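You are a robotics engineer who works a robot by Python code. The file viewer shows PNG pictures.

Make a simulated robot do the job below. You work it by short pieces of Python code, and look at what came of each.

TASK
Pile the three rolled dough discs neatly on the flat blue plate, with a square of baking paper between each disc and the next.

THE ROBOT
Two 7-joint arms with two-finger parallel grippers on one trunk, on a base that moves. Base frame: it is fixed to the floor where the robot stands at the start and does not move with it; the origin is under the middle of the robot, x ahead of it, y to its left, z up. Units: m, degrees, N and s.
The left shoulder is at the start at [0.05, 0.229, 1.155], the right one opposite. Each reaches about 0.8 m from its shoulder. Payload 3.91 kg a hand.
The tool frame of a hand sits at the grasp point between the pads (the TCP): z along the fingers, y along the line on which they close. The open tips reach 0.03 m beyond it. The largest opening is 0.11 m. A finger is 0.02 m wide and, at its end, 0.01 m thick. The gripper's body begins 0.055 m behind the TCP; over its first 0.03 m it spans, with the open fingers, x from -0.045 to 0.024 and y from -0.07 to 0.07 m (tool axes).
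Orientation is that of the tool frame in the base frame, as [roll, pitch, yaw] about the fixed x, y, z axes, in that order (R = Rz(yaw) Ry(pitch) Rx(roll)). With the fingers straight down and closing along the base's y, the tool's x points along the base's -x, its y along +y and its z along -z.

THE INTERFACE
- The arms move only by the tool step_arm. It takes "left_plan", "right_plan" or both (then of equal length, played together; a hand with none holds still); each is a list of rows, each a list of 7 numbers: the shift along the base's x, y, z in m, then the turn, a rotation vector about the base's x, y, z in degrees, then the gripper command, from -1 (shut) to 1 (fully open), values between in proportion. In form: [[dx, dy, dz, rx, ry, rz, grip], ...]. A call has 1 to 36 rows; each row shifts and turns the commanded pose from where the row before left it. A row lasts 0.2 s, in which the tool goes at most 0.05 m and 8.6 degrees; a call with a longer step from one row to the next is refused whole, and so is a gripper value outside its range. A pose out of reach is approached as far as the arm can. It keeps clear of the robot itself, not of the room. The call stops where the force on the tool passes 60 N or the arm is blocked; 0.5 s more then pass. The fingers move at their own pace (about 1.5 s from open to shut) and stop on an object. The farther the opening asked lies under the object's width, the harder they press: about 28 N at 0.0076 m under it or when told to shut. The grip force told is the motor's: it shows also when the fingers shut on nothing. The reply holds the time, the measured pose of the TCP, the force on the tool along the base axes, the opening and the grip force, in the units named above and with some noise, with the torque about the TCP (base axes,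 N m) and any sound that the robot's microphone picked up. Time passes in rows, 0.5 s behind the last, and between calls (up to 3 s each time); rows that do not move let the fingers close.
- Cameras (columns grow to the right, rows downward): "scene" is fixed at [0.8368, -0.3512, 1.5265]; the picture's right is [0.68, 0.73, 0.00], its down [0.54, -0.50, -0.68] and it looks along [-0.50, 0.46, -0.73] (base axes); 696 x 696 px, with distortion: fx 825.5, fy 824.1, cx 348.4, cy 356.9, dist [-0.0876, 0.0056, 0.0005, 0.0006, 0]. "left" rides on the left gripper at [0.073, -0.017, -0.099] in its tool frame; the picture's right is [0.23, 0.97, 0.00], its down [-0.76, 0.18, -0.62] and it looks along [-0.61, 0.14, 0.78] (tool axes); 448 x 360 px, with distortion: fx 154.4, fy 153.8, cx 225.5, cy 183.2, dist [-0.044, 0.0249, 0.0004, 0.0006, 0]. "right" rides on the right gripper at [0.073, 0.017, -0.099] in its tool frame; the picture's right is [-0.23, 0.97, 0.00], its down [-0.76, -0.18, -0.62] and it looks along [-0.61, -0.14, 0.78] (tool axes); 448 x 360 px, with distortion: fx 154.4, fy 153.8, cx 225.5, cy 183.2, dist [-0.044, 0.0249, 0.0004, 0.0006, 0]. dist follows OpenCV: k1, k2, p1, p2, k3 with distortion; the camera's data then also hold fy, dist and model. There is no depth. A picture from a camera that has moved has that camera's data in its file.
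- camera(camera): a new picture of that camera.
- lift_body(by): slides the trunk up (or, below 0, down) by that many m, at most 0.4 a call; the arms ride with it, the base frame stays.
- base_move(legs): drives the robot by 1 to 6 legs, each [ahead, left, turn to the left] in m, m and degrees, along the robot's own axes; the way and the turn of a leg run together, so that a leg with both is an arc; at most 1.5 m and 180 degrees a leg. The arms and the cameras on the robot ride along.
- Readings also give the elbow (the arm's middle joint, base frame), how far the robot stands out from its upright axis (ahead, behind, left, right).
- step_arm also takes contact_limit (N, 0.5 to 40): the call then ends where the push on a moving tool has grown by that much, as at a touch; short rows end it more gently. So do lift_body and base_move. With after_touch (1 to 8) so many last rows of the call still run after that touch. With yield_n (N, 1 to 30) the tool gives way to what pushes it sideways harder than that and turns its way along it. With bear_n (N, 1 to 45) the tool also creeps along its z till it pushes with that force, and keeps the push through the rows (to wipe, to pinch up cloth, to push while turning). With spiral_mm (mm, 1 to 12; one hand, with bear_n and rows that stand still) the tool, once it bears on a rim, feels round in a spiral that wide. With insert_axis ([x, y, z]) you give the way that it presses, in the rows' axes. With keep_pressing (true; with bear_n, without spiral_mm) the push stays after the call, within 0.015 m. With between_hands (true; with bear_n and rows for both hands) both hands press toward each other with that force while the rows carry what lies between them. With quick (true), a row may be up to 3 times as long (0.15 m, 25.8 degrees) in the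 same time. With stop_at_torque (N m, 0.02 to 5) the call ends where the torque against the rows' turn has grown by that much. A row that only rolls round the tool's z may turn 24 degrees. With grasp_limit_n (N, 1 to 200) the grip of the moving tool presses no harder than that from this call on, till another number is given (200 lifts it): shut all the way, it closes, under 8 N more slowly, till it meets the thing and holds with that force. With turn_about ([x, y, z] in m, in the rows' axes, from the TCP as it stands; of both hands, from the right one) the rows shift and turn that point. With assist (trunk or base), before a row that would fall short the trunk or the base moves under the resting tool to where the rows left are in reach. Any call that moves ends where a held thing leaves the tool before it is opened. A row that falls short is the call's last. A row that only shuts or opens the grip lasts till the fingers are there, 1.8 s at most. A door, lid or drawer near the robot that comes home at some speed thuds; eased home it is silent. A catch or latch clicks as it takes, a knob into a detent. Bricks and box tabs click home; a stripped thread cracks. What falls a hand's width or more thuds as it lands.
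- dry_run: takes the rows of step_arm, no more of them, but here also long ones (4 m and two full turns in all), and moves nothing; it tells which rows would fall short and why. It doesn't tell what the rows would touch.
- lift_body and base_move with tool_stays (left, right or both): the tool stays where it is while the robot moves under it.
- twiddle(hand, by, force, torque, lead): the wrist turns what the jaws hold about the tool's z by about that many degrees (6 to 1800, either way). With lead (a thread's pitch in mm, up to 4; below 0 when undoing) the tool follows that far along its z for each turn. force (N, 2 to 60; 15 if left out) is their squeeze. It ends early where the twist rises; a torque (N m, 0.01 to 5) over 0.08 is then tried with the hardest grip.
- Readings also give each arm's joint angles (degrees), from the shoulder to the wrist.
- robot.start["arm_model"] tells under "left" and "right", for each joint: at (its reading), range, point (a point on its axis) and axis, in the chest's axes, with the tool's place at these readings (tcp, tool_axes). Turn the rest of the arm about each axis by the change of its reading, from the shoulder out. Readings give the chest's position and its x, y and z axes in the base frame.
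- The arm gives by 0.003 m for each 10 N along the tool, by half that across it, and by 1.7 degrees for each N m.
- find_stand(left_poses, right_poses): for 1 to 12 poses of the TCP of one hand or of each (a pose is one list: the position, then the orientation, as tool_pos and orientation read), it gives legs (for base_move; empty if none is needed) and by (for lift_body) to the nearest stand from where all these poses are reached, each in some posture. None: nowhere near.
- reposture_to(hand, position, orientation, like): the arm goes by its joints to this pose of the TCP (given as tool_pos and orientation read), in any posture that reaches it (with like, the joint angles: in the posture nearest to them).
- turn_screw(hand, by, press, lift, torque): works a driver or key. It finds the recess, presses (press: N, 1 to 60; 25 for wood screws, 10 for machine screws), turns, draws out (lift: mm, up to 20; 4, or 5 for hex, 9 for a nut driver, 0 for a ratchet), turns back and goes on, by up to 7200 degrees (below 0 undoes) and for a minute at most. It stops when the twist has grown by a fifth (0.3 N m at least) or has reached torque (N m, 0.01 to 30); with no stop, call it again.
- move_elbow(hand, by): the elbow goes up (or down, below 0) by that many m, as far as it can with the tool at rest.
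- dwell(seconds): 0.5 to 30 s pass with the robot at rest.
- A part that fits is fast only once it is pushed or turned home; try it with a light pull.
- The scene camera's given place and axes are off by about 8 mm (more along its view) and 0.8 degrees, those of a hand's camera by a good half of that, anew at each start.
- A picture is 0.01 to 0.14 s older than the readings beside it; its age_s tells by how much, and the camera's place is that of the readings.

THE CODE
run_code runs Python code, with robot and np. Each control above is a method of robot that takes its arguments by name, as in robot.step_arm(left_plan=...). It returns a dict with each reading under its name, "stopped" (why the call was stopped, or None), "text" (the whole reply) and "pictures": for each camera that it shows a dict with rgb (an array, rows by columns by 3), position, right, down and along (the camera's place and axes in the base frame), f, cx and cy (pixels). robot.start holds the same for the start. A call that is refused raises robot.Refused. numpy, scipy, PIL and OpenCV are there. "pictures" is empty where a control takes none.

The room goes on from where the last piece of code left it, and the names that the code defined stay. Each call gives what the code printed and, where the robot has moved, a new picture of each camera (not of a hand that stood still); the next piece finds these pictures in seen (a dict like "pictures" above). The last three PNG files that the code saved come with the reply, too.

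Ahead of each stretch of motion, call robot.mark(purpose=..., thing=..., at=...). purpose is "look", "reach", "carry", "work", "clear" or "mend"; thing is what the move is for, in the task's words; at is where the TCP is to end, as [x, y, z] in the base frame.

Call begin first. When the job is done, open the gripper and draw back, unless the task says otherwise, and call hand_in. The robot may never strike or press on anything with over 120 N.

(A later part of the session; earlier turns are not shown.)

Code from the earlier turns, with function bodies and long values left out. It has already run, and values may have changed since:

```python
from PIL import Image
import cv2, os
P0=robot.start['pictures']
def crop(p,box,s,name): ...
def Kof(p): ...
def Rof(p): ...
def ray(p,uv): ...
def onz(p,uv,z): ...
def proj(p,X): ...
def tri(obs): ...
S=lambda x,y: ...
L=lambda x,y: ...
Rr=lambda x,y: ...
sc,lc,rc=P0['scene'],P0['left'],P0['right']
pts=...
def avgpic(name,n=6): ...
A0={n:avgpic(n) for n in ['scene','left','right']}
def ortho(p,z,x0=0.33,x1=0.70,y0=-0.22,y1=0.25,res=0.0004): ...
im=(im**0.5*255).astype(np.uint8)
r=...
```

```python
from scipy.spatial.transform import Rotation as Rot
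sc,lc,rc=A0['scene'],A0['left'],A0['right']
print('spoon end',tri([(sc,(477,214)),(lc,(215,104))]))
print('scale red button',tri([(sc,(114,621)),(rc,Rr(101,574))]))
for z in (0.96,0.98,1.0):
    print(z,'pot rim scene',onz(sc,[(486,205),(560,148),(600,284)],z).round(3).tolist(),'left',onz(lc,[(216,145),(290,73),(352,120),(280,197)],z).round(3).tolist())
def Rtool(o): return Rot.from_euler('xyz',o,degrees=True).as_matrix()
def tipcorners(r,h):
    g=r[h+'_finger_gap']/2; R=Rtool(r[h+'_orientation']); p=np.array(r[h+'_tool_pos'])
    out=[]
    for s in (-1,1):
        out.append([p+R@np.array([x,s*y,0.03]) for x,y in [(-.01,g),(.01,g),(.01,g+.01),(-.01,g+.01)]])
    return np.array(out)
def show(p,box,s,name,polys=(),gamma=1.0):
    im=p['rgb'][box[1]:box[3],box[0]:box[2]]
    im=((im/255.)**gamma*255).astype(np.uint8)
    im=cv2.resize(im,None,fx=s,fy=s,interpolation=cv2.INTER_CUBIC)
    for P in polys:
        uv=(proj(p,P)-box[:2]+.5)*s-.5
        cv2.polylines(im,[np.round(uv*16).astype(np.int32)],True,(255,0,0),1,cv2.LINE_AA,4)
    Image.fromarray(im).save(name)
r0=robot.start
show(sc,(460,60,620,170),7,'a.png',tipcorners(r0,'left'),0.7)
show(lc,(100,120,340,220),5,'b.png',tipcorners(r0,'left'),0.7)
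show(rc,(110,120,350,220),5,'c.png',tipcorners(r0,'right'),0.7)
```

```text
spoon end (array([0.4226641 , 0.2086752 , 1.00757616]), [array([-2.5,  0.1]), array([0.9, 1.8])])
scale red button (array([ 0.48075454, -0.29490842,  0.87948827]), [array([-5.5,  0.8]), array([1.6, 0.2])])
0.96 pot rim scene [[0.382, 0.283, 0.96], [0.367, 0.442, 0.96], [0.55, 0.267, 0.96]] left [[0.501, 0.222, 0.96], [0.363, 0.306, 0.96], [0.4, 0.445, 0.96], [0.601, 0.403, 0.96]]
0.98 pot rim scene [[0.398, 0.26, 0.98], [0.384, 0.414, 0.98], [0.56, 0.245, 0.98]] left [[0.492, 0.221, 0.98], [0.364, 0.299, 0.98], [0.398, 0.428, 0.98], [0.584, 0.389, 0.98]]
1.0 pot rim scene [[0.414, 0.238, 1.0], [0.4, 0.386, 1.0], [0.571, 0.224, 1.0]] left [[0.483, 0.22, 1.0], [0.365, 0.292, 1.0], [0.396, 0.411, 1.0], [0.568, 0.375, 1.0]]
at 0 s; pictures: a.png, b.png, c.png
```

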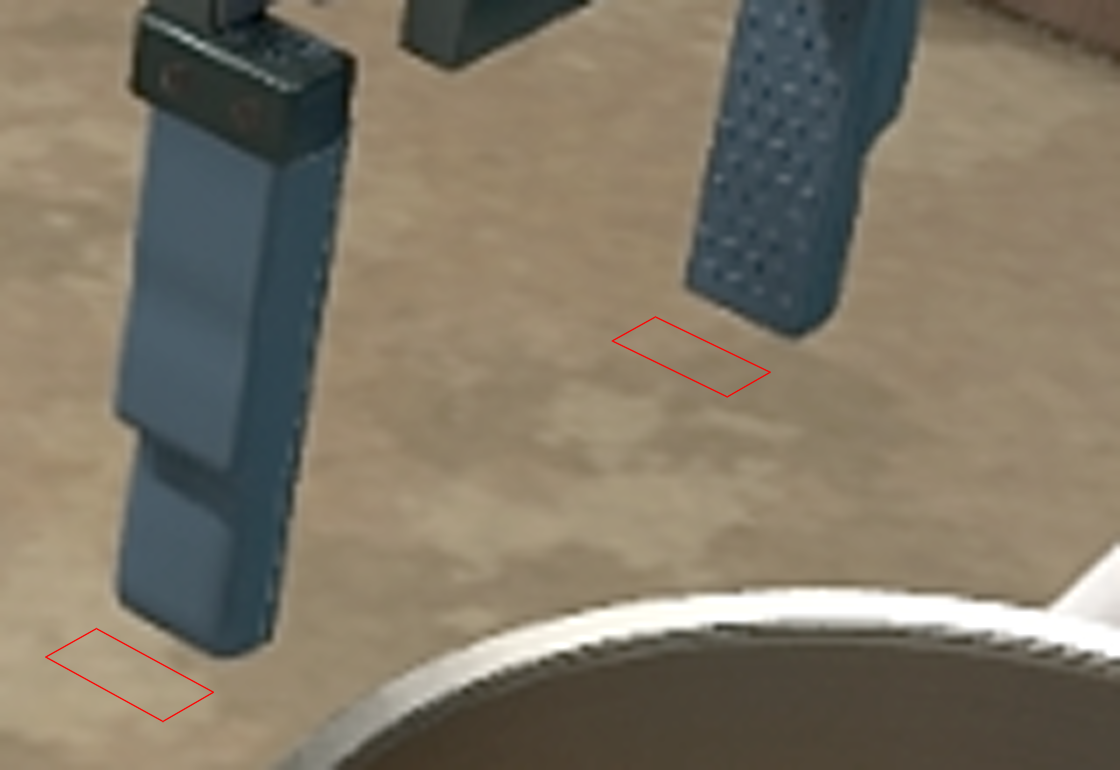

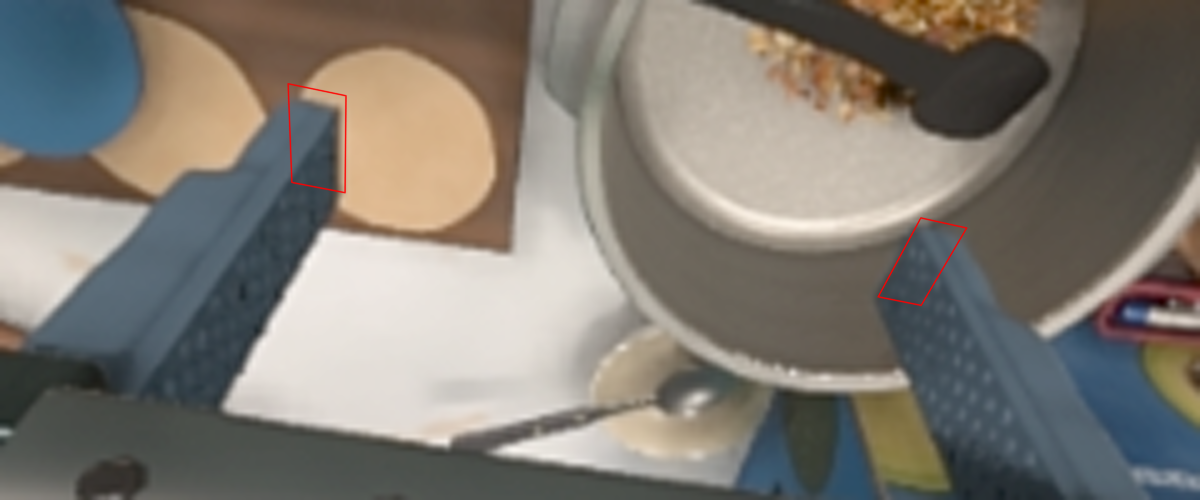

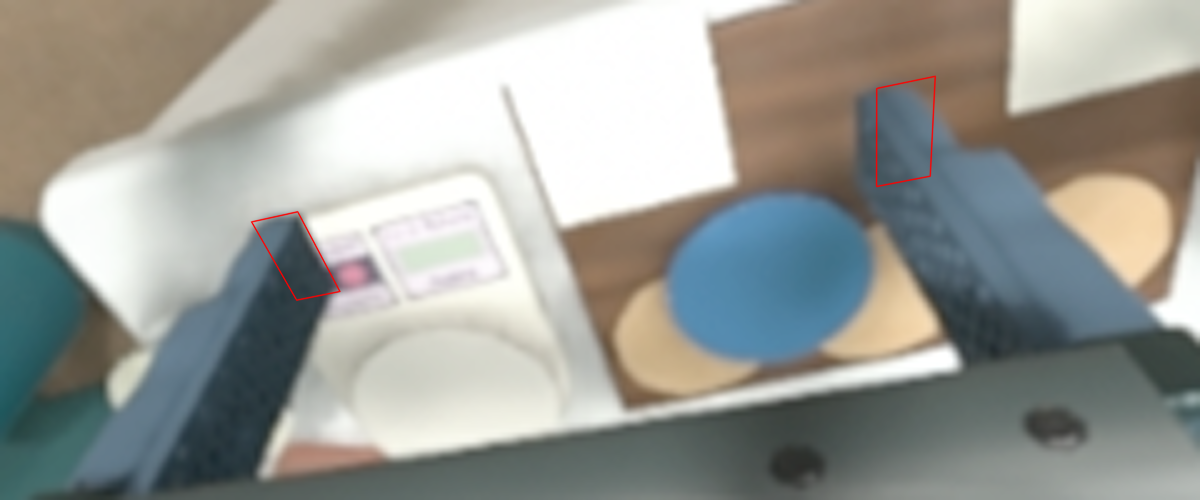

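```python
from scipy.interpolate import PchipInterpolator
from scipy.spatial.transform import Slerp
RD=Rot.from_euler('xyz',[180,0,180],degrees=True)
state={'r':robot.start,'grip':{'left':1.0,'right':1.0}}
LOG=[]
def G(gap): return float(np.clip(gap/0.055-1,-1,1))
def pose(h,r=None):
    r=r or state['r']; return np.array(r[h+'_tool_pos'],float),Rot.from_euler('xyz',r[h+'_orientation'],degrees=True)
def path(h,wps,n,ease=True,start=None,ts=None):
    """wps: list of (pos,Rot or None,grip or None); smooth curve through them in n rows"""
    p0,R0=start or pose(h); g0=state['grip'][h]
    P=[p0];Rs=[R0];Gs=[g0]
    for p,R,g in wps:
        P.append(np.array(p,float));Rs.append(Rs[-1] if R is None else R);Gs.append(Gs[-1] if g is None else g)
    P=np.array(P)
    if ts is None:
        d=[max(np.linalg.norm(P[i+1]-P[i]),(Rs[i+1]*Rs[i].inv()).magnitude()*0.33,1e-4) for i in range(len(P)-1)]
        t=np.r_[0,np.cumsum(d)];t/=t[-1]
    else: t=np.r_[0,ts]
    u=np.linspace(0,1,n+1)
    if ease: u=0.35*u+0.65*(0.5-0.5*np.cos(np.pi*u))
    u=np.clip(u,0,1)
    X=PchipInterpolator(t,P)(u); Q=Slerp(t,Rot.concatenate(Rs))(u); Gv=np.interp(u,t,Gs)
    return [list(map(float,np.r_[X[i+1]-X[i],(Q[i+1]*Q[i].inv()).as_rotvec(degrees=True),Gv[i+1]])) for i in range(n)]
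def brief(r,hs=('left','right')):
    print('t',r['time_s'],'stopped',r['stopped'])
    for h in hs: print(' ',h,r[h+'_tool_pos'],r[h+'_orientation'],'F',r[h+'_ft_force'],'M',r[h+'_moment'],'gap',r[h+'_finger_gap'],r[h+'_finger_force'])
    for l in r['text'].split('\n'):
        if any(w in l.lower() for w in ('sound','short','mean','heard','thud','touch')): print('  !',l)
def go(left=None,right=None,**kw):
    a={}
    if left is not None: a['left_plan']=left
    if right is not None: a['right_plan']=right
    r=robot.step_arm(**a,**kw)
    if left is not None: state['grip']['left']=left[-1][6]
    if right is not None: state['grip']['right']=right[-1][6]
    state['r']=r; LOG.append(r)
    brief(r,[h for h,x in (('left',left),('right',right)) if x is not None]); return r
gl=G(0.03)
Lp=path('left',[((0.505,0.095,1.085),RD,0.2),((0.553,0.045,0.955),RD,gl)],11)
Rp=path('right',[((0.49,-0.145,1.07),RD,0.2),((0.553,-0.151,0.955),RD,gl)],11)
print(robot.dry_run(left_plan=Lp,right_plan=Rp)['text'])
robot.mark(purpose='reach',thing='flat blue plate',at=[0.553,0.045,0.955])
r=go(Lp,Rp); print(r['text'])
```

```text
every row is in reach
t 2.8 stopped None
  left [0.5529, 0.0433, 0.9544] [179.7, -0.2, -179.8] F [0.2, -0.8, -0.5] M [0.0, -0.06, -0.01] gap 0.0297 0.1
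  right [0.5534, -0.1515, 0.9544] [-179.8, -0.2, 179.9] F [0.1, 0.1, 0.1] M [0.02, -0.02, 0.01] gap 0.0304 0.1
time_s: 2.8
left_tool_pos: [0.5529, 0.0433, 0.9544]
left_orientation: [179.7, -0.2, -179.8]
left_ft_force: [0.2, -0.8, -0.5]
left_moment: [0.0, -0.06, -0.01]
left_finger_gap: 0.0297
left_finger_force: 0.1
left_joint angles: [91.3, 11.4, -94.3, 64.7, -87.1, 87.2, -126.7]
left_elbow: [0.3568, 0.2712, 1.1621]
right_tool_pos: [0.5534, -0.1515, 0.9544]
right_orientation: [-179.8, -0.2, 179.9]
right_ft_force: [0.1, 0.1, 0.1]
right_moment: [0.02, -0.02, 0.01]
right_finger_gap: 0.0304
right_finger_force: 0.1
right_joint angles: [89.2, 27.8, -90.6, 74.5, -90.3, 89.0, -133.3]
right_elbow: [0.3329, -0.3553, 1.1528]
left joints allow a turn about the tool's z of: [40.0, -300.0]
right joints allow a turn about the tool's z of: [300.0, -30.0]
trunk travel left (down, up): [-0.375, 0.128]
robot x, y, heading: [-0.0025, 0.0017, 0.4]
stands out: [0.602, 0.295, 0.335, 0.419]
chest position: [0.0, 0.0001, 1.155]
chest axes: [[1.0, 0.0, 0.0003], [0.0, 1.0, 0.0001], [-0.0003, -0.0001, 1.0]]
at 3 s; pictures: scene, right, left
```

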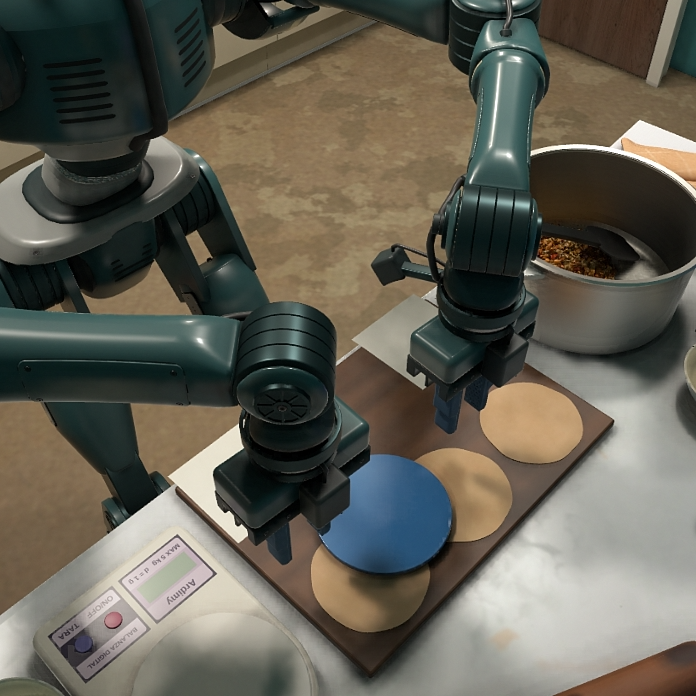

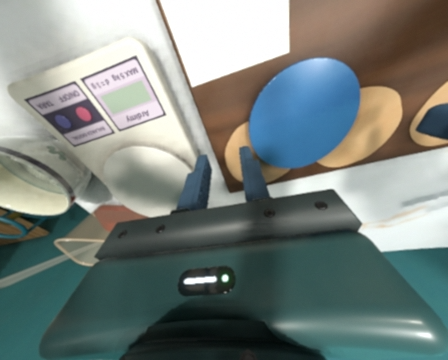

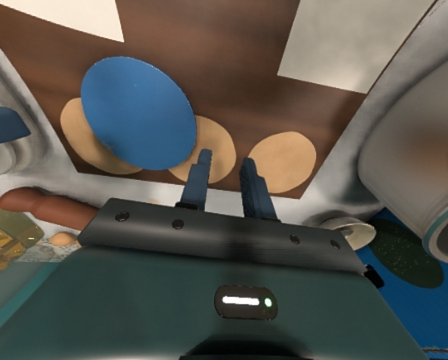

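```python
A1={n:avgpic(n,4) for n in ['scene','left','right']}
r1=state['r']
for n in A1: print(n,A1[n]['position'],A1[n]['along'])
show(A1['left'],(40,20,380,220),4,'a.png',tipcorners(r1,'left'),0.8)
show(A1['right'],(150,20,448,220),4,'b.png',tipcorners(r1,'right'),0.8)
show(A1['scene'],(240,370,510,590),5,'c.png',list(tipcorners(r1,'right'))+list(tipcorners(r1,'left')),0.7)
```

```text
scene [ 0.8368 -0.3512  1.5265] [-0.5002  0.4626 -0.732 ]
left [0.4803 0.0262 1.0549] [ 0.604   0.1465 -0.7834]
right [ 0.4797 -0.1346  1.0546] [ 0.6058 -0.1424 -0.7828]
at 3 s; pictures: a.png, b.png, c.png
```

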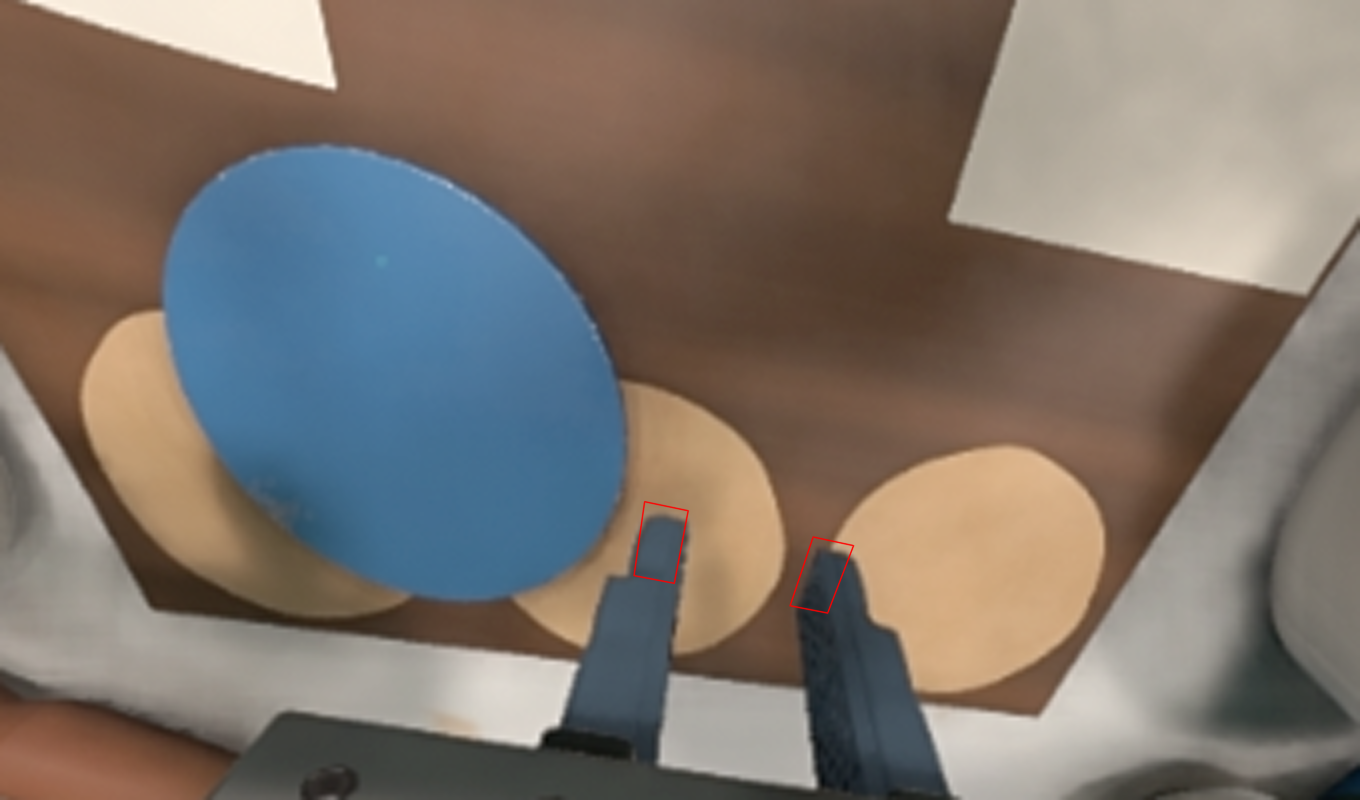

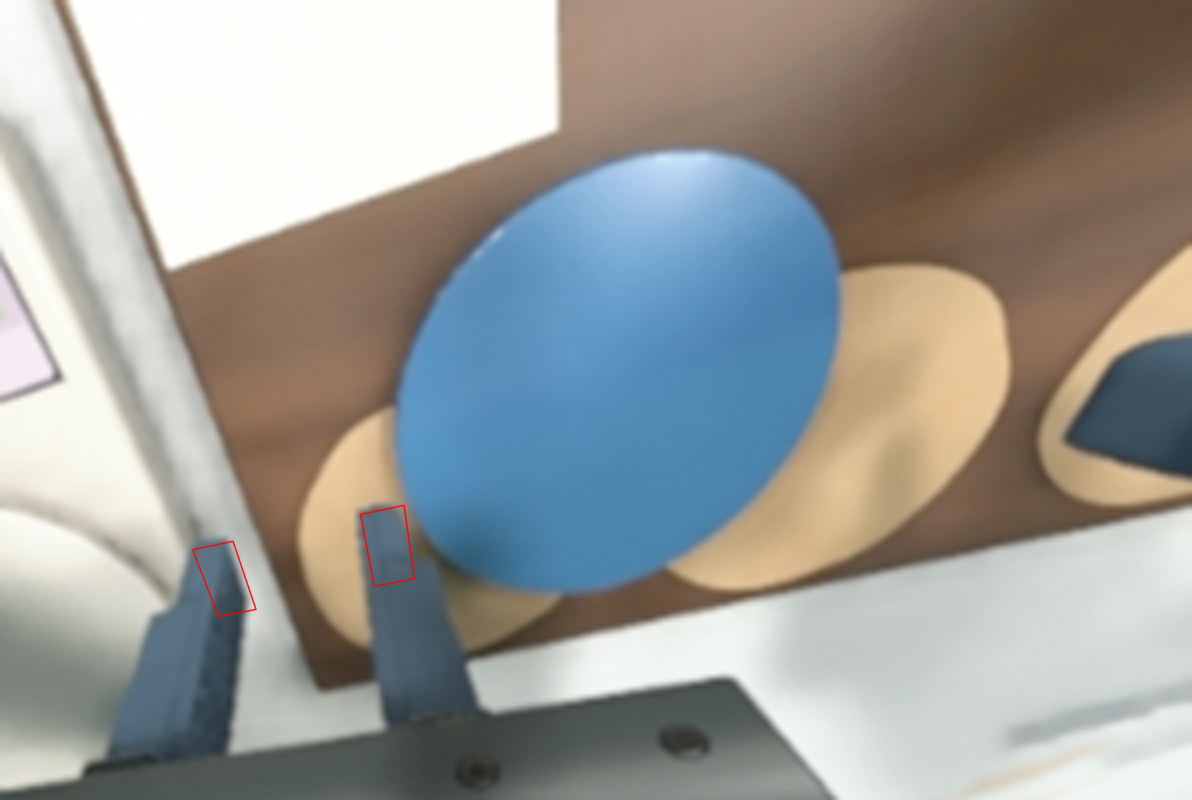

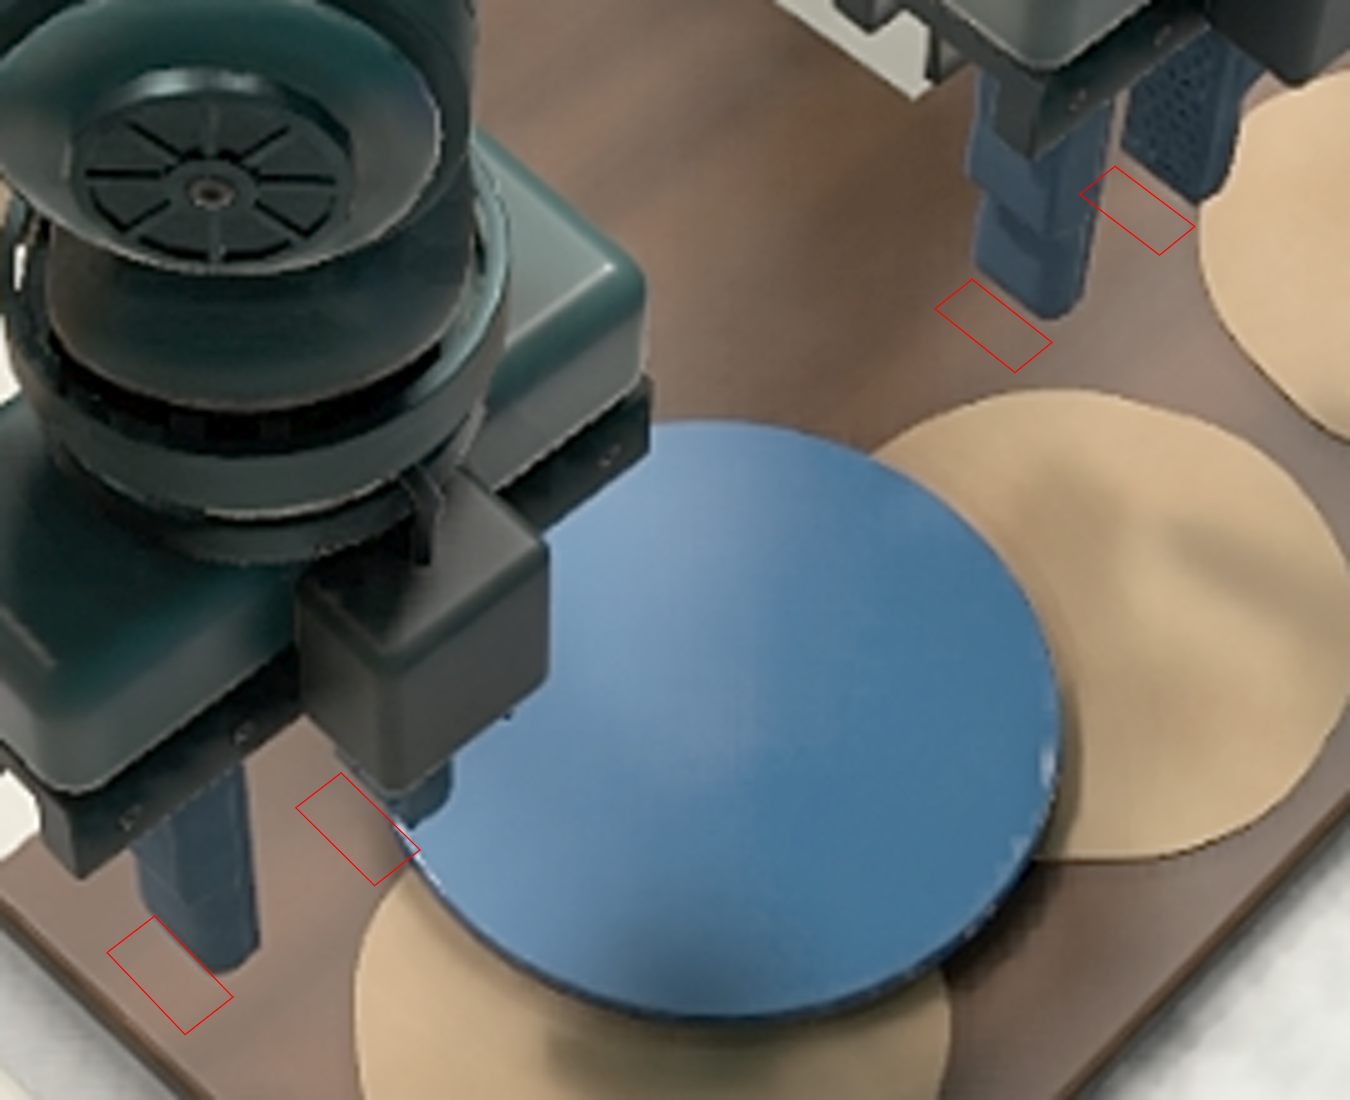

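```python
from scipy.optimize import least_squares
from scipy.ndimage import map_coordinates, gaussian_filter
def C(x0,y0,s): return lambda x,y:(x0+(x+.5)/s-.5,y0+(y+.5)/s-.5)
def fix(p,c):
    q=dict(p);R=Rof(p);U,_,Vt=np.linalg.svd(R);R=U@Vt
    R2=R@Rot.from_rotvec(c[:3]).as_matrix()
    q['position']=np.array(p['position'])+R@c[3:6];q['right'],q['down'],q['along']=R2.T;return q
def blue_outline(p):
    im=p['rgb'].astype(float);b=(im[...,2]-im[...,0])/(im.sum(2)+30)
    c=proj(p,[0.553,-0.054,0.872])[0]
    out=[]
    for a in np.linspace(0,2*np.pi,72,endpoint=False):
        e=proj(p,[0.553+0.063*np.cos(a),-0.054+0.063*np.sin(a),0.872])[0]
        t=np.linspace(0.7,1.3,121);uv=c+np.outer(t,e-c)
        v=map_coordinates(im[...,2]-im[...,0],[uv[:,1],uv[:,0]],order=1)
        k=np.where(v<-8)[0]
        if len(k)==0 or k[0]<5: continue
        k=k[0];step=np.linalg.norm(e-c)*0.005;w=int(3/step)
        lo,hi=max(k-w,0),min(k+w,120)
        mid=(v[lo]+v[hi])/2
        j=lo+np.where(v[lo:hi+1]<mid)[0]
        if len(j): out.append(uv[j[0]])
    return np.array(out)
l1=C(40,20,4);r1c=C(150,20,4);s1=C(240,370,5);s0=C(460,60,7)
views={'s0':('scene',A0['scene']),'l0':('left',A0['left']),'r0':('right',A0['right']),'s1':('scene',A1['scene']),'l1':('left',A1['left']),'r1':('right',A1['right'])}
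obs=[]
for k,v in pts.items():
    if k=='plate c':continue
    for vn,uv in zip(['s0','l0','r0'],v):
        if vn=='s0' and 'board' in k: continue
        obs.append((vn,k,uv,0.5))
obs+=[('l1','paperR far-left',l1(337,90),.5),('l1','paperL far-right',l1(947,219),.5),('l1','paperL far-left',l1(1308,296),.5),('l1','board far-left',l1(1039,716),.5),('l1','board far-right',l1(153,609),.5),
('r1','paperR far-left',r1c(559,130),.6),('r1','paperR far-right',r1c(168,271),.6),('r1','board far-right',r1c(320,690),.6)]
names=[k for k in pts if k!='plate c']
TL1,TR1,TL0=tipcorners(r1,'left'),tipcorners(r1,'right'),tipcorners(r0,'left')
known=[('s1',TL1[0][3],s1(1050,324),1.),('s1',TL1[0][2],s1(970,262),1.),('s1',TL1[0][0],s1(1087,298),1.),('s1',TR1[0][3],s1(220,981),1.),('s1',TR1[0][0],s1(263,946),1.),
('s0',TL0[0][3],s0(227,663),1.),('s0',TL0[0][2],s0(114,602),1.),('s0',TL0[0][0],s0(276,640),1.),('s0',TL0[1][1],s0(684,287),1.),('s0',TL0[1][0],s0(795,343),1.),
('l1',TL1[0][1:3].mean(0),l1(664,515),1.),('l1',TL1[1][1:3].mean(0),l1(836,550),1.),('r1',TR1[0][1:3].mean(0),r1c(208,540),1.),('r1',TR1[1][1:3].mean(0),r1c(380,505),1.)]
outl={v:blue_outline(views[v][1]) for v in ['s0','l0','r0','l1','r1']}
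ci={'scene':0,'left':1,'right':2}
def unpack(x): return x[:18].reshape(3,6),x[18:18+2*len(names)].reshape(-1,2),x[-6:]
def res(x,parts=False):
    cs,XY,(zp,zb,px,py,pz,pr)=unpack(x)
    V={k:fix(p,cs[ci[n]]) for k,(n,p) in views.items()}
    a=np.concatenate([(proj(V[v],np.r_[XY[names.index(k)],zb if 'board' in k else zp])[0]-uv)/s for v,k,uv,s in obs])
    b=np.concatenate([(proj(V[v],X)[0]-uv)/s for v,X,uv,s in known])
    c=np.concatenate([(np.linalg.norm(onz(V[v],o,pz)[:,:2]-[px,py],axis=1)-pr)/0.002 for v,o in outl.items()])
    d=np.r_[cs[0,:3]/0.009,cs[0,3:]/0.006,(cs[1:,:3]/0.005).ravel(),(cs[1:,3:]/0.003).ravel(),(zp-zb-0.0005)/0.001]
    return (a,b,c,d) if parts else np.r_[a,b,c,d]
x0=np.r_[np.zeros(18),np.array([tri(list(zip([sc,lc,rc],pts[k])))[0][:2] for k in names]).ravel(),0.866,0.865,0.553,-0.054,0.872,0.063]
sol=least_squares(res,x0,loss='soft_l1',x_scale=0.001)
cs,XY,rest=unpack(sol.x)
np.set_printoptions(precision=4,suppress=True,linewidth=150)
print(cs);print(dict(zip(names,XY.round(4).tolist())));print('zp zb plate',rest)
for q in res(sol.x,True): print(np.sqrt(np.mean(q**2)),np.abs(q).max())
print(res(sol.x,True)[1])
print('sd',np.sqrt(np.diag(np.linalg.inv(sol.jac.T@sol.jac)))[-6:])
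CAL={n:cs[i] for n,i in ci.items()}
def cal(n,p): return fix(p,CAL[n])
Image.fromarray(ortho(cal('scene',A0['scene']),rest[0])).save('a.png')
Image.fromarray(ortho(cal('left',A1['left']),rest[0])).save('b.png')
```

```text
[[-0.0079 -0.0079 -0.0087 -0.0011  0.0026 -0.0019]
 [-0.0054  0.0031  0.0014 -0.0009 -0.0026 -0.0034]
 [-0.0062  0.0045 -0.0032  0.0008  0.0016 -0.0065]]
{'paperL near-right': [0.3699, 0.0735], 'paperL near-left': [0.3632, 0.178], 'paperL far-left': [0.4669, 0.1855], 'paperL far-right': [0.4738, 0.0801], 'paperR far-left': [0.4838, -0.0698], 'paperR far-right': [0.4907, -0.1744], 'board far-left': [0.6336, 0.1997], 'board far-right': [0.6566, -0.1656]}
zp zb plate [ 0.8619  0.8606  0.5566 -0.057   0.8694  0.0647]
0.5789543336139161 1.9068879013536275
0.6339030588358483 1.8757782811828179
0.3138262079224583 1.0639477057396776
0.8865051922081353 2.151810728241095
[-0.2849  0.9264 -0.1364  0.4874 -0.2249  0.2105 -0.7078 -0.6635  0.2566 -1.0098  0.2726  0.1425 -0.2593 -0.4441  0.5375 -0.6749 -0.2739  0.071
  0.2604  0.1751  1.3362  0.4642 -0.8674  0.1515  0.5357 -0.2422 -1.8758  0.109 ]
sd [0.001  0.0013 0.0005 0.0006 0.0009 0.0002]
at 3 s; pictures: a.png, b.png
```

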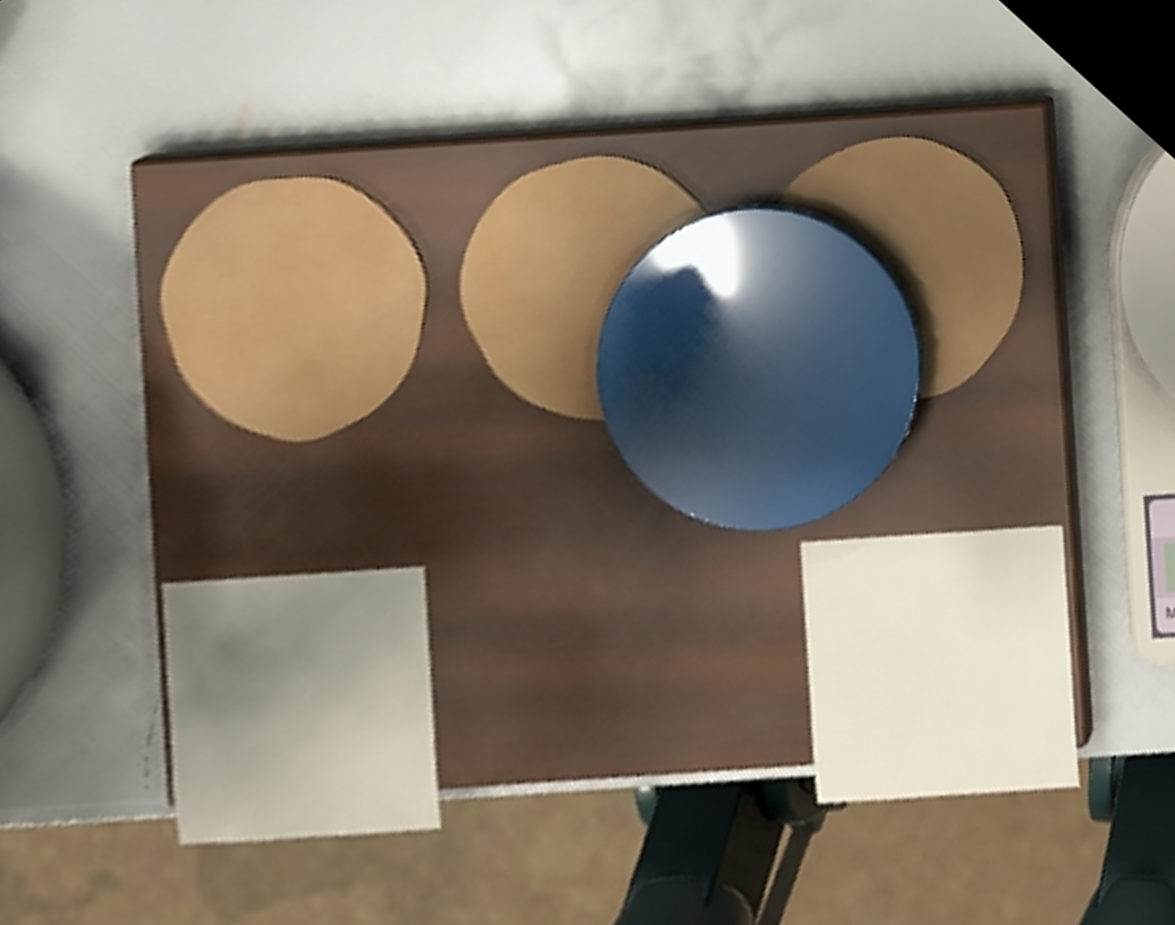

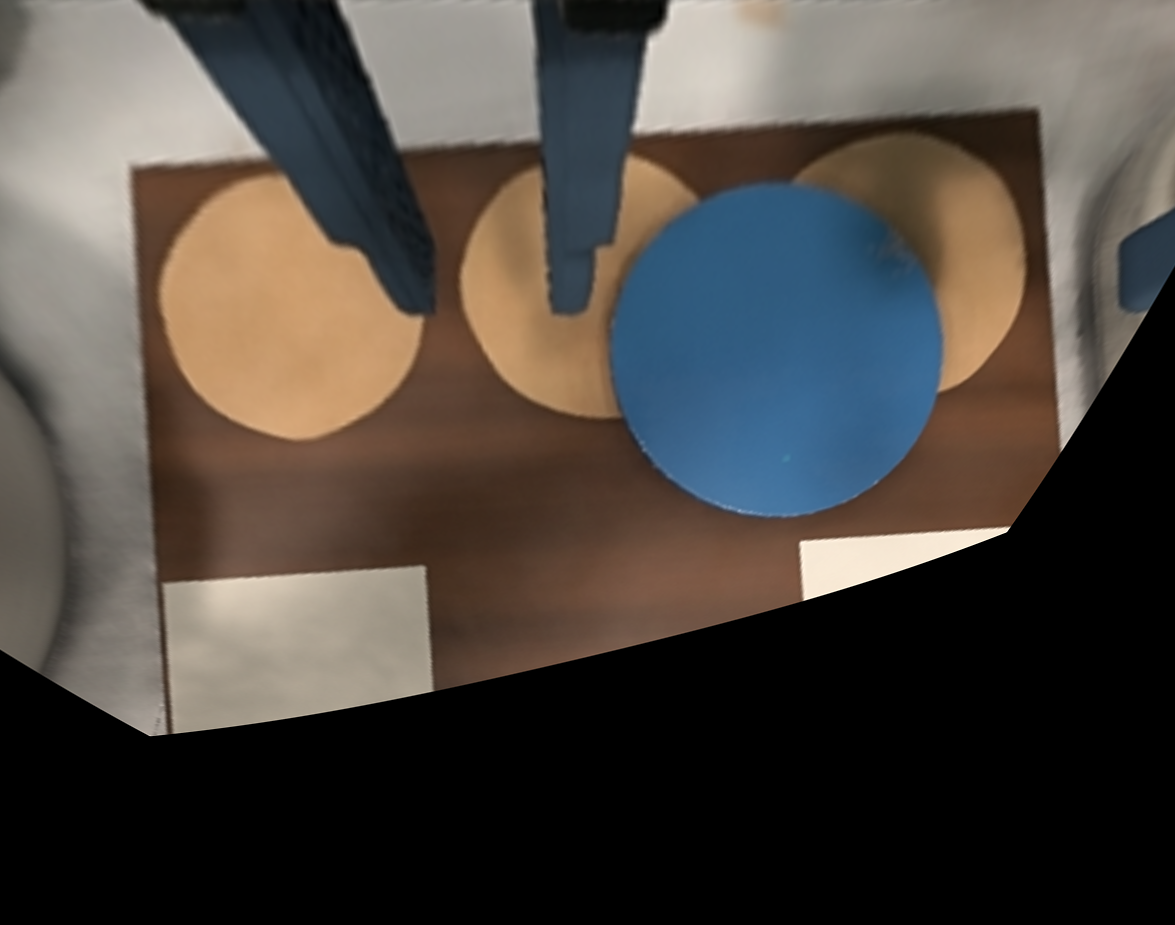

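```python
PC=np.array([0.5566,-0.057]);PR=0.0647
off=PR+0.0035+0.025
robot.mark(purpose='reach',thing='flat blue plate',at=[PC[0],PC[1]+off,0.895])
Lp=path('left',[((PC[0],PC[1]+off,0.8985),RD,gl)],5)
Rp=path('right',[((PC[0],PC[1]-off,0.8985),RD,gl)],5)
r=go(Lp,Rp)
rows=[[0,0,-0.0006,0,0,0,gl]]*12
r=go(rows,rows,contact_limit=1.5); print(r['text'])
```

```text
t 4.2 stopped None
  left [0.5562, 0.0362, 0.9008] [-179.8, 0.2, -179.9] F [-1.0, -0.2, 0.0] M [0.02, 0.04, 0.02] gap 0.0297 0.1
  right [0.5564, -0.1499, 0.8989] [179.7, 0.3, -180.0] F [-0.6, -0.1, 0.2] M [0.0, -0.02, -0.01] gap 0.0304 0.1
t 7.1 stopped stopped in row 12 (right hand): the force on the tool changed by as much as was asked; the commanded pose now lies on the row's line, as far along as the tool got
  left [0.5564, 0.0362, 0.8929] [-179.9, 0.2, -179.8] F [0.5, -0.3, -0.2] M [0.02, 0.01, 0.0] gap 0.0297 0.0
  right [0.5571, -0.1495, 0.8949] [179.7, 0.3, -180.0] F [0.2, 0.3, 1.6] M [0.03, -0.02, 0.0] gap 0.0304 0.0
time_s: 7.1
left_tool_pos: [0.5564, 0.0362, 0.8929]
left_orientation: [-179.9, 0.2, -179.8]
left_ft_force: [0.5, -0.3, -0.2]
left_moment: [0.02, 0.01, 0.0]
left_finger_gap: 0.0297
left_finger_force: 0.0
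left_joint angles: [85.6, 9.2, -97.5, 61.0, -90.0, 80.5, -127.7]
left_elbow: [0.3612, 0.2588, 1.1305]
right_tool_pos: [0.5571, -0.1495, 0.8949]
right_orientation: [179.7, 0.3, -180.0]
right_ft_force: [0.2, 0.3, 1.6]
right_moment: [0.03, -0.02, 0.0]
right_finger_gap: 0.0304
right_finger_force: 0.0
right_joint angles: [83.6, 26.8, -93.6, 72.3, -93.5, 81.7, -134.0]
right_elbow: [0.3342, -0.3517, 1.1261]
left joints allow a turn about the tool's z of: [40.0, -300.0]
right joints allow a turn about the tool's z of: [310.0, -30.0]
trunk travel left (down, up): [-0.379, 0.124]
robot x, y, heading: [-0.0025, 0.0017, 0.4]
stands out: [0.604, 0.295, 0.326, 0.415]
chest position: [0.0003, -0.0009, 1.1583]
chest axes: [[1.0, 0.0, 0.0], [0.0, 1.0, 0.0], [0.0, 0.0, 1.0]]
stopped in row 12 (right hand): the force on the tool changed by as much as was asked; the commanded pose now lies on the row's line, as far along as the tool got
at 7 s; pictures: scene, right, left
```

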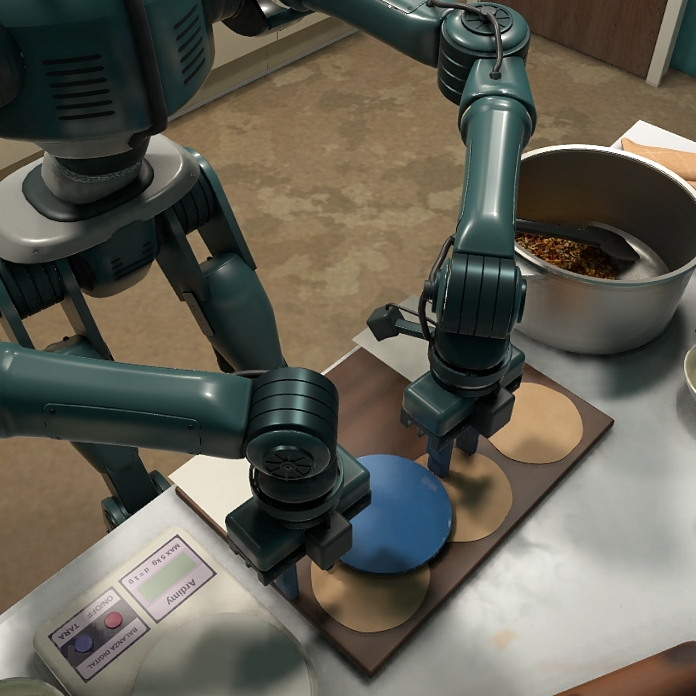

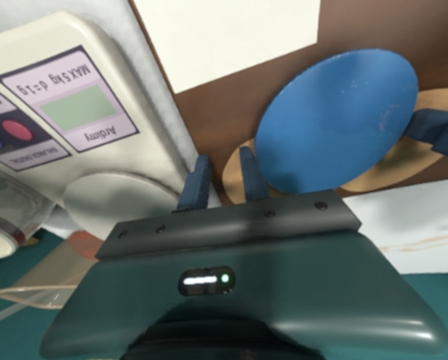

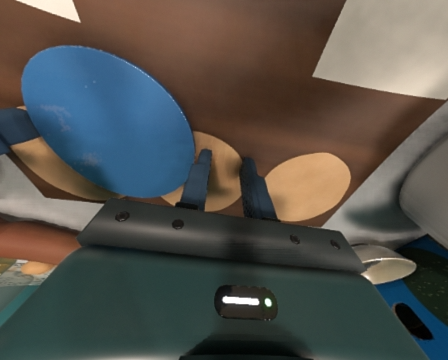

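```python
A2={n:avgpic(n,4) for n in ['scene','left','right']}
r2=state['r']
def circ(c,r,z,n=48):
    a=np.linspace(0,2*np.pi,n,endpoint=False);return np.c_[c[0]+r*np.cos(a),c[1]+r*np.sin(a),np.full(n,z)]
pl=[circ(PC,PR,0.8694)]
show(cal('left',A2['left']),(0,30,300,220),4.5,'a.png',list(tipcorners(r2,'left'))+list(tipcorners(r2,'right'))+pl,0.7)
show(cal('right',A2['right']),(170,30,448,220),4.5,'b.png',list(tipcorners(r2,'right'))+list(tipcorners(r2,'left'))+pl,0.7)
show(cal('scene',A2['scene']),(260,420,510,630),5,'c.png',list(tipcorners(r2,'right'))+list(tipcorners(r2,'left')),0.6)
```

```text
at 7 s; pictures: a.png, b.png, c.png
```

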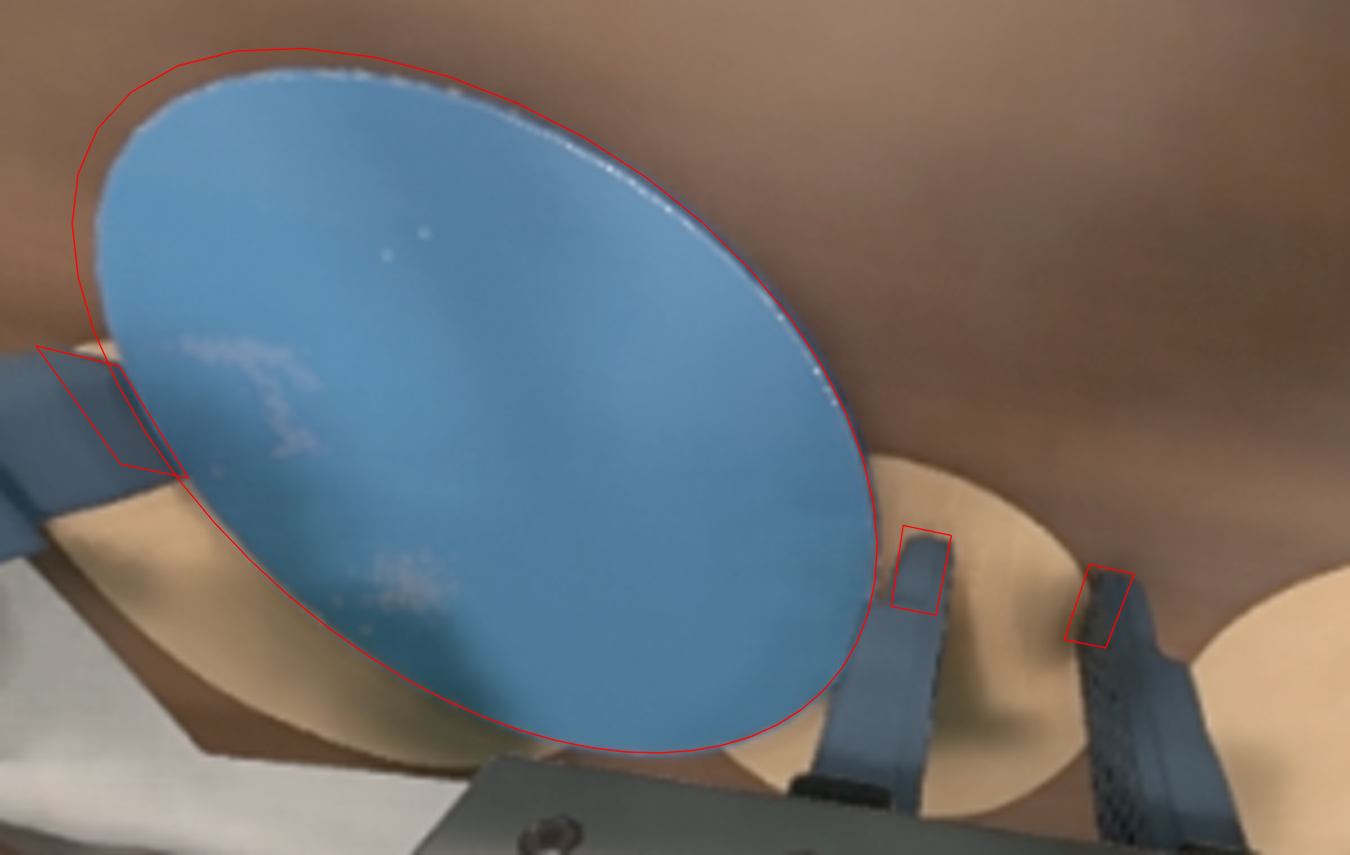

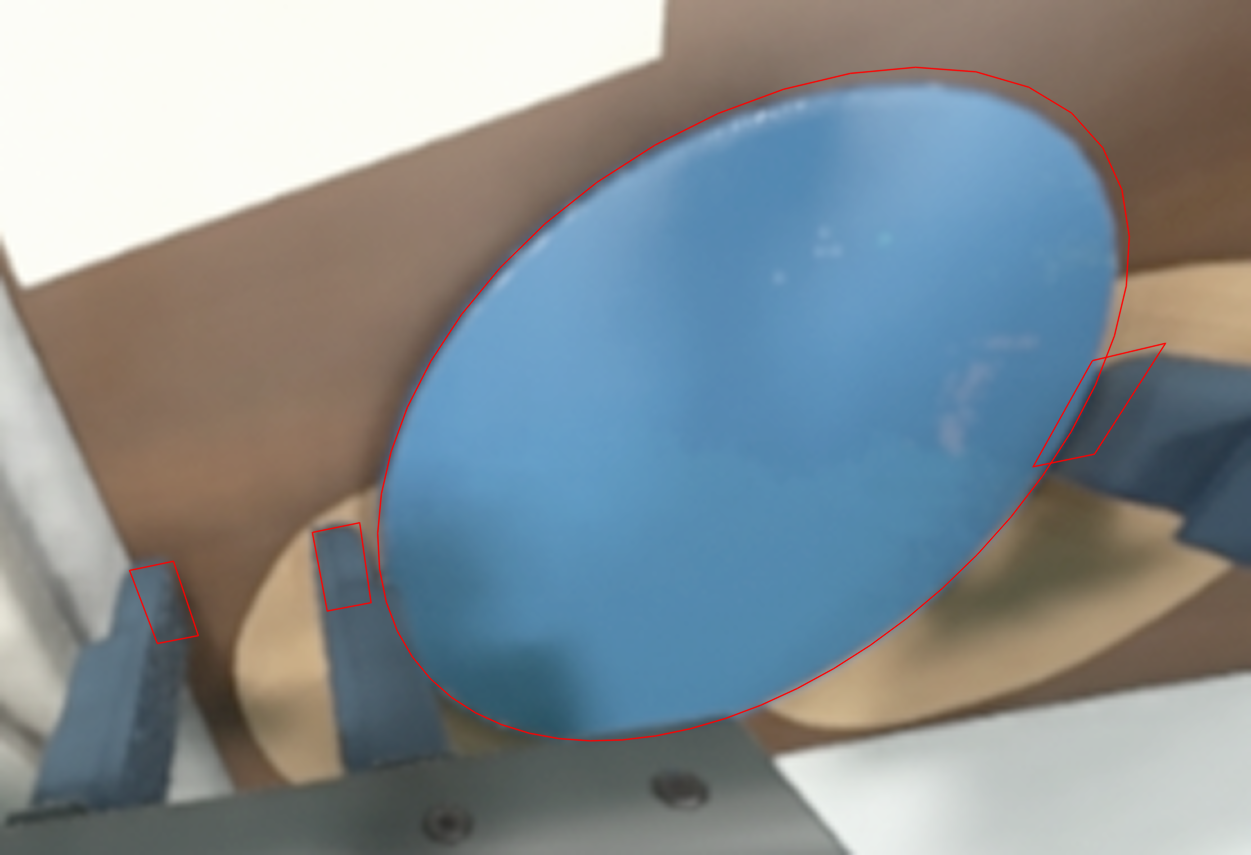

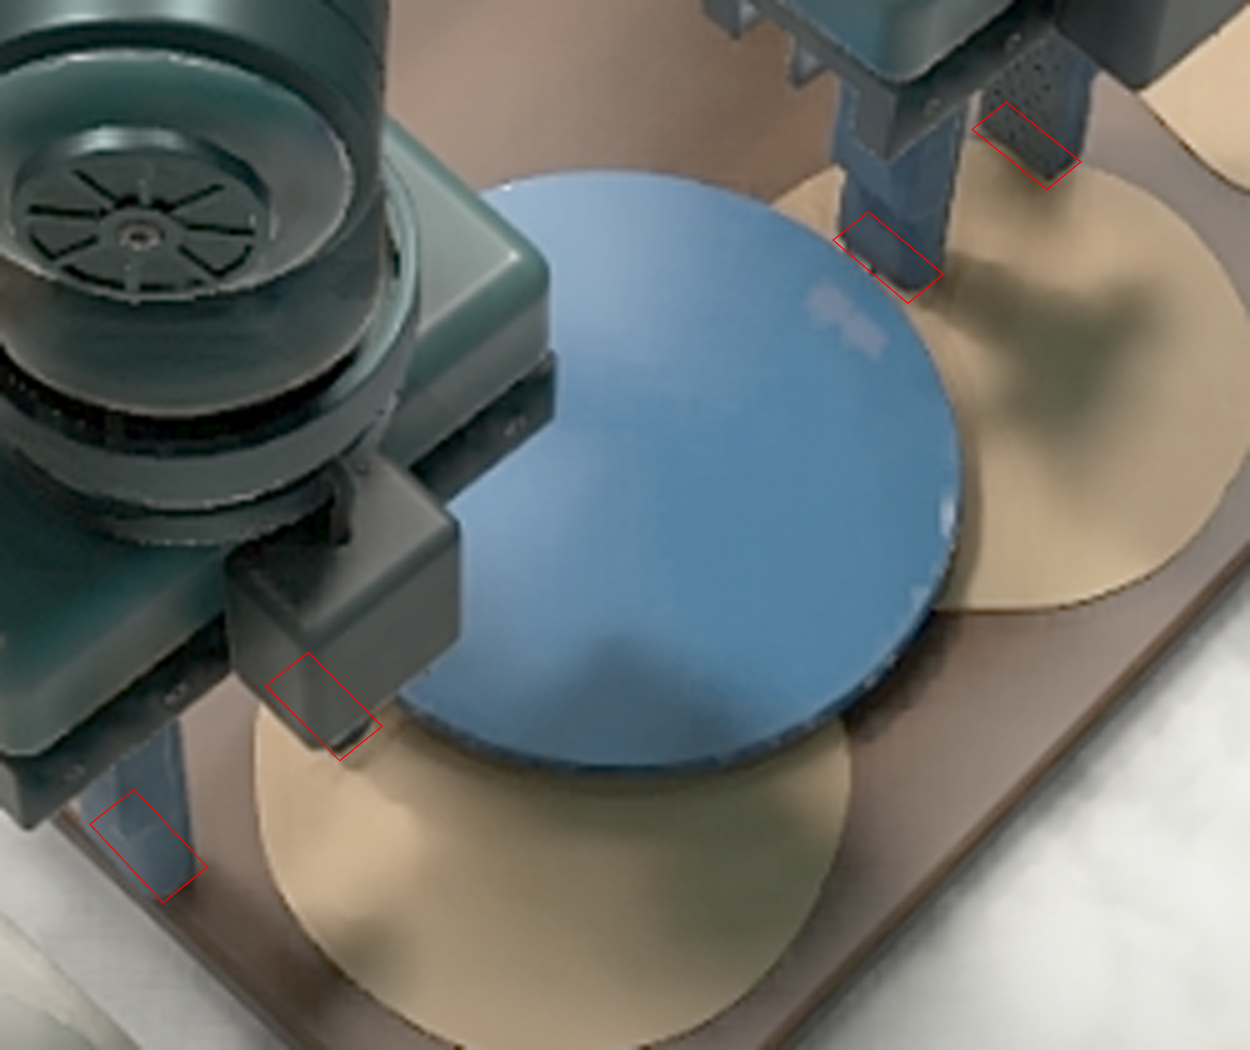

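```python
show(A2['left'],(0,0,448,230),3,'a.png',[],0.8)
views.update({'l2':('left',A2['left']),'r2':('right',A2['right'])})
def refine_corner(p,uv,w=3):
    g=cv2.cvtColor(p['rgb'],cv2.COLOR_RGB2GRAY).astype(np.float32)
    c=cv2.cornerSubPix(g,np.array([[uv]],np.float32),(w,w),(-1,-1),(3,50,0.001));return c[0,0]
l2=C(0,30,4.5);r2c=C(170,30,4.5)
obs2=obs+[('r2','paperR far-left',r2c(662,59),.6),('r2','paperR far-right',r2c(22,291),.6),('l2','board far-right',l2(203,750),.6),
('l2','paperR far-left',refine_corner(A2['left'],(81,22)),.5),('l2','paperL far-right',refine_corner(A2['left'],(313,77)),.5)]
print(obs2[-2:])
outl={v:blue_outline(views[v][1]) for v in ['s0','l0','r0','l1','r1','l2','r2']}
print({k:len(v) for k,v in outl.items()})
def onplane(p,uv,c,n):
    d=ray(p,uv);o=p['position'];return o+d*((c-o)@n/(d@n))[:,None]
def res2(x,parts=False):
    cs,XY,(zp,zb,px,py,pz,pr)=unpack(x[:-3]);n=np.r_[-x[-3:-1],1];th=x[-1]
    V={k:fix(p,cs[ci[m]]) for k,(m,p) in views.items()}
    a=np.concatenate([(proj(V[v],np.r_[XY[names.index(k)],zb if 'board' in k else zp])[0]-uv)/s for v,k,uv,s in obs2])
    b=np.concatenate([(proj(V[v],X)[0]-uv)/s for v,X,uv,s in known])
    c0=np.array([px,py,pz]);c=[]
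    for v,o in outl.items():
        e=np.minimum(np.linalg.norm(onplane(V[v],o,c0,n)-c0,axis=1),np.linalg.norm(onplane(V[v],o,c0-[0,0,th],n)-c0,axis=1))
        c.append((e-pr)/(0.003 if v in('l0','r0') else 0.0012))
    c=np.concatenate(c)
    d=np.r_[cs[0,:3]/0.009,cs[0,3:]/0.006,(cs[1:,:3]/0.005).ravel(),(cs[1:,3:]/0.003).ravel(),(zp-zb-0.0005)/0.001,(th-0.003)/0.001]
    return (a,b,c,d) if parts else np.r_[a,b,c,d]
sol2=least_squares(res2,np.r_[sol.x,0,0,0.003],loss='soft_l1',x_scale=0.001)
cs,XY,rest=unpack(sol2.x[:-3]);print(cs);print(dict(zip(names,XY.round(4).tolist())));print(rest,sol2.x[-3:])
for q in res2(sol2.x,True): print(np.sqrt(np.mean(q**2)),np.abs(q).max())
print(res2(sol2.x,True)[0].reshape(-1,2).round(1).tolist())
```

```text
[('l2', 'paperR far-left', array([80.2128, 22.1827], dtype=float32), 0.5), ('l2', 'paperL far-right', array([311.5572,  75.8675], dtype=float32), 0.5)]
{'s0': 72, 'l0': 72, 'r0': 72, 'l1': 72, 'r1': 71, 'l2': 67, 'r2': 50}
[[-0.0074 -0.0046 -0.0092 -0.0036  0.0031 -0.0011]
 [-0.0104  0.0044  0.005  -0.0018 -0.003  -0.0045]
 [-0.0073  0.0022 -0.0026  0.0018  0.0015 -0.0073]]
{'paperL near-right': [0.3703, 0.0739], 'paperL near-left': [0.3637, 0.1785], 'paperL far-left': [0.4672, 0.186], 'paperL far-right': [0.474, 0.0805], 'paperR far-left': [0.4841, -0.0696], 'paperR far-right': [0.4909, -0.1743], 'board far-left': [0.6351, 0.2001], 'board far-right': [0.6563, -0.1659]}
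[ 0.8619  0.861   0.5566 -0.0569  0.8709  0.064 ] [0.0029 0.0037 0.0035]
0.7822110423701126 2.3808621449579803
0.7752817340963923 2.6689085136010817
1.7465666306639536 16.814863472433725
1.0485857816692261 2.426180203555763
[[0.0, -0.6], [-1.3, 0.2], [0.5, 0.3], [-0.6, 0.1], [0.1, 1.7], [0.3, -0.6], [0.5, -0.5], [0.7, -0.2], [-0.3, -1.0], [-0.4, 0.6], [0.7, 0.2], [0.1, -1.9], [0.6, -0.0], [0.1, 0.2], [-0.5, -0.4], [0.2, 1.3], [-0.9, 0.3], [-0.5, -0.8], [-0.2, 0.0], [0.0, 0.7], [-0.0, -0.3], [-0.1, 0.6], [1.3, 1.7], [1.0, 0.9], [-1.0, -0.3], [0.2, -0.2], [0.5, -0.7], [-1.1, 0.9], [0.2, 0.4], [0.2, 0.6], [0.6, -2.4], [0.7, -1.6], [-0.3, 0.3], [-2.0, -0.0], [-0.5, -0.4]]
at 7 s; pictures: a.png
```

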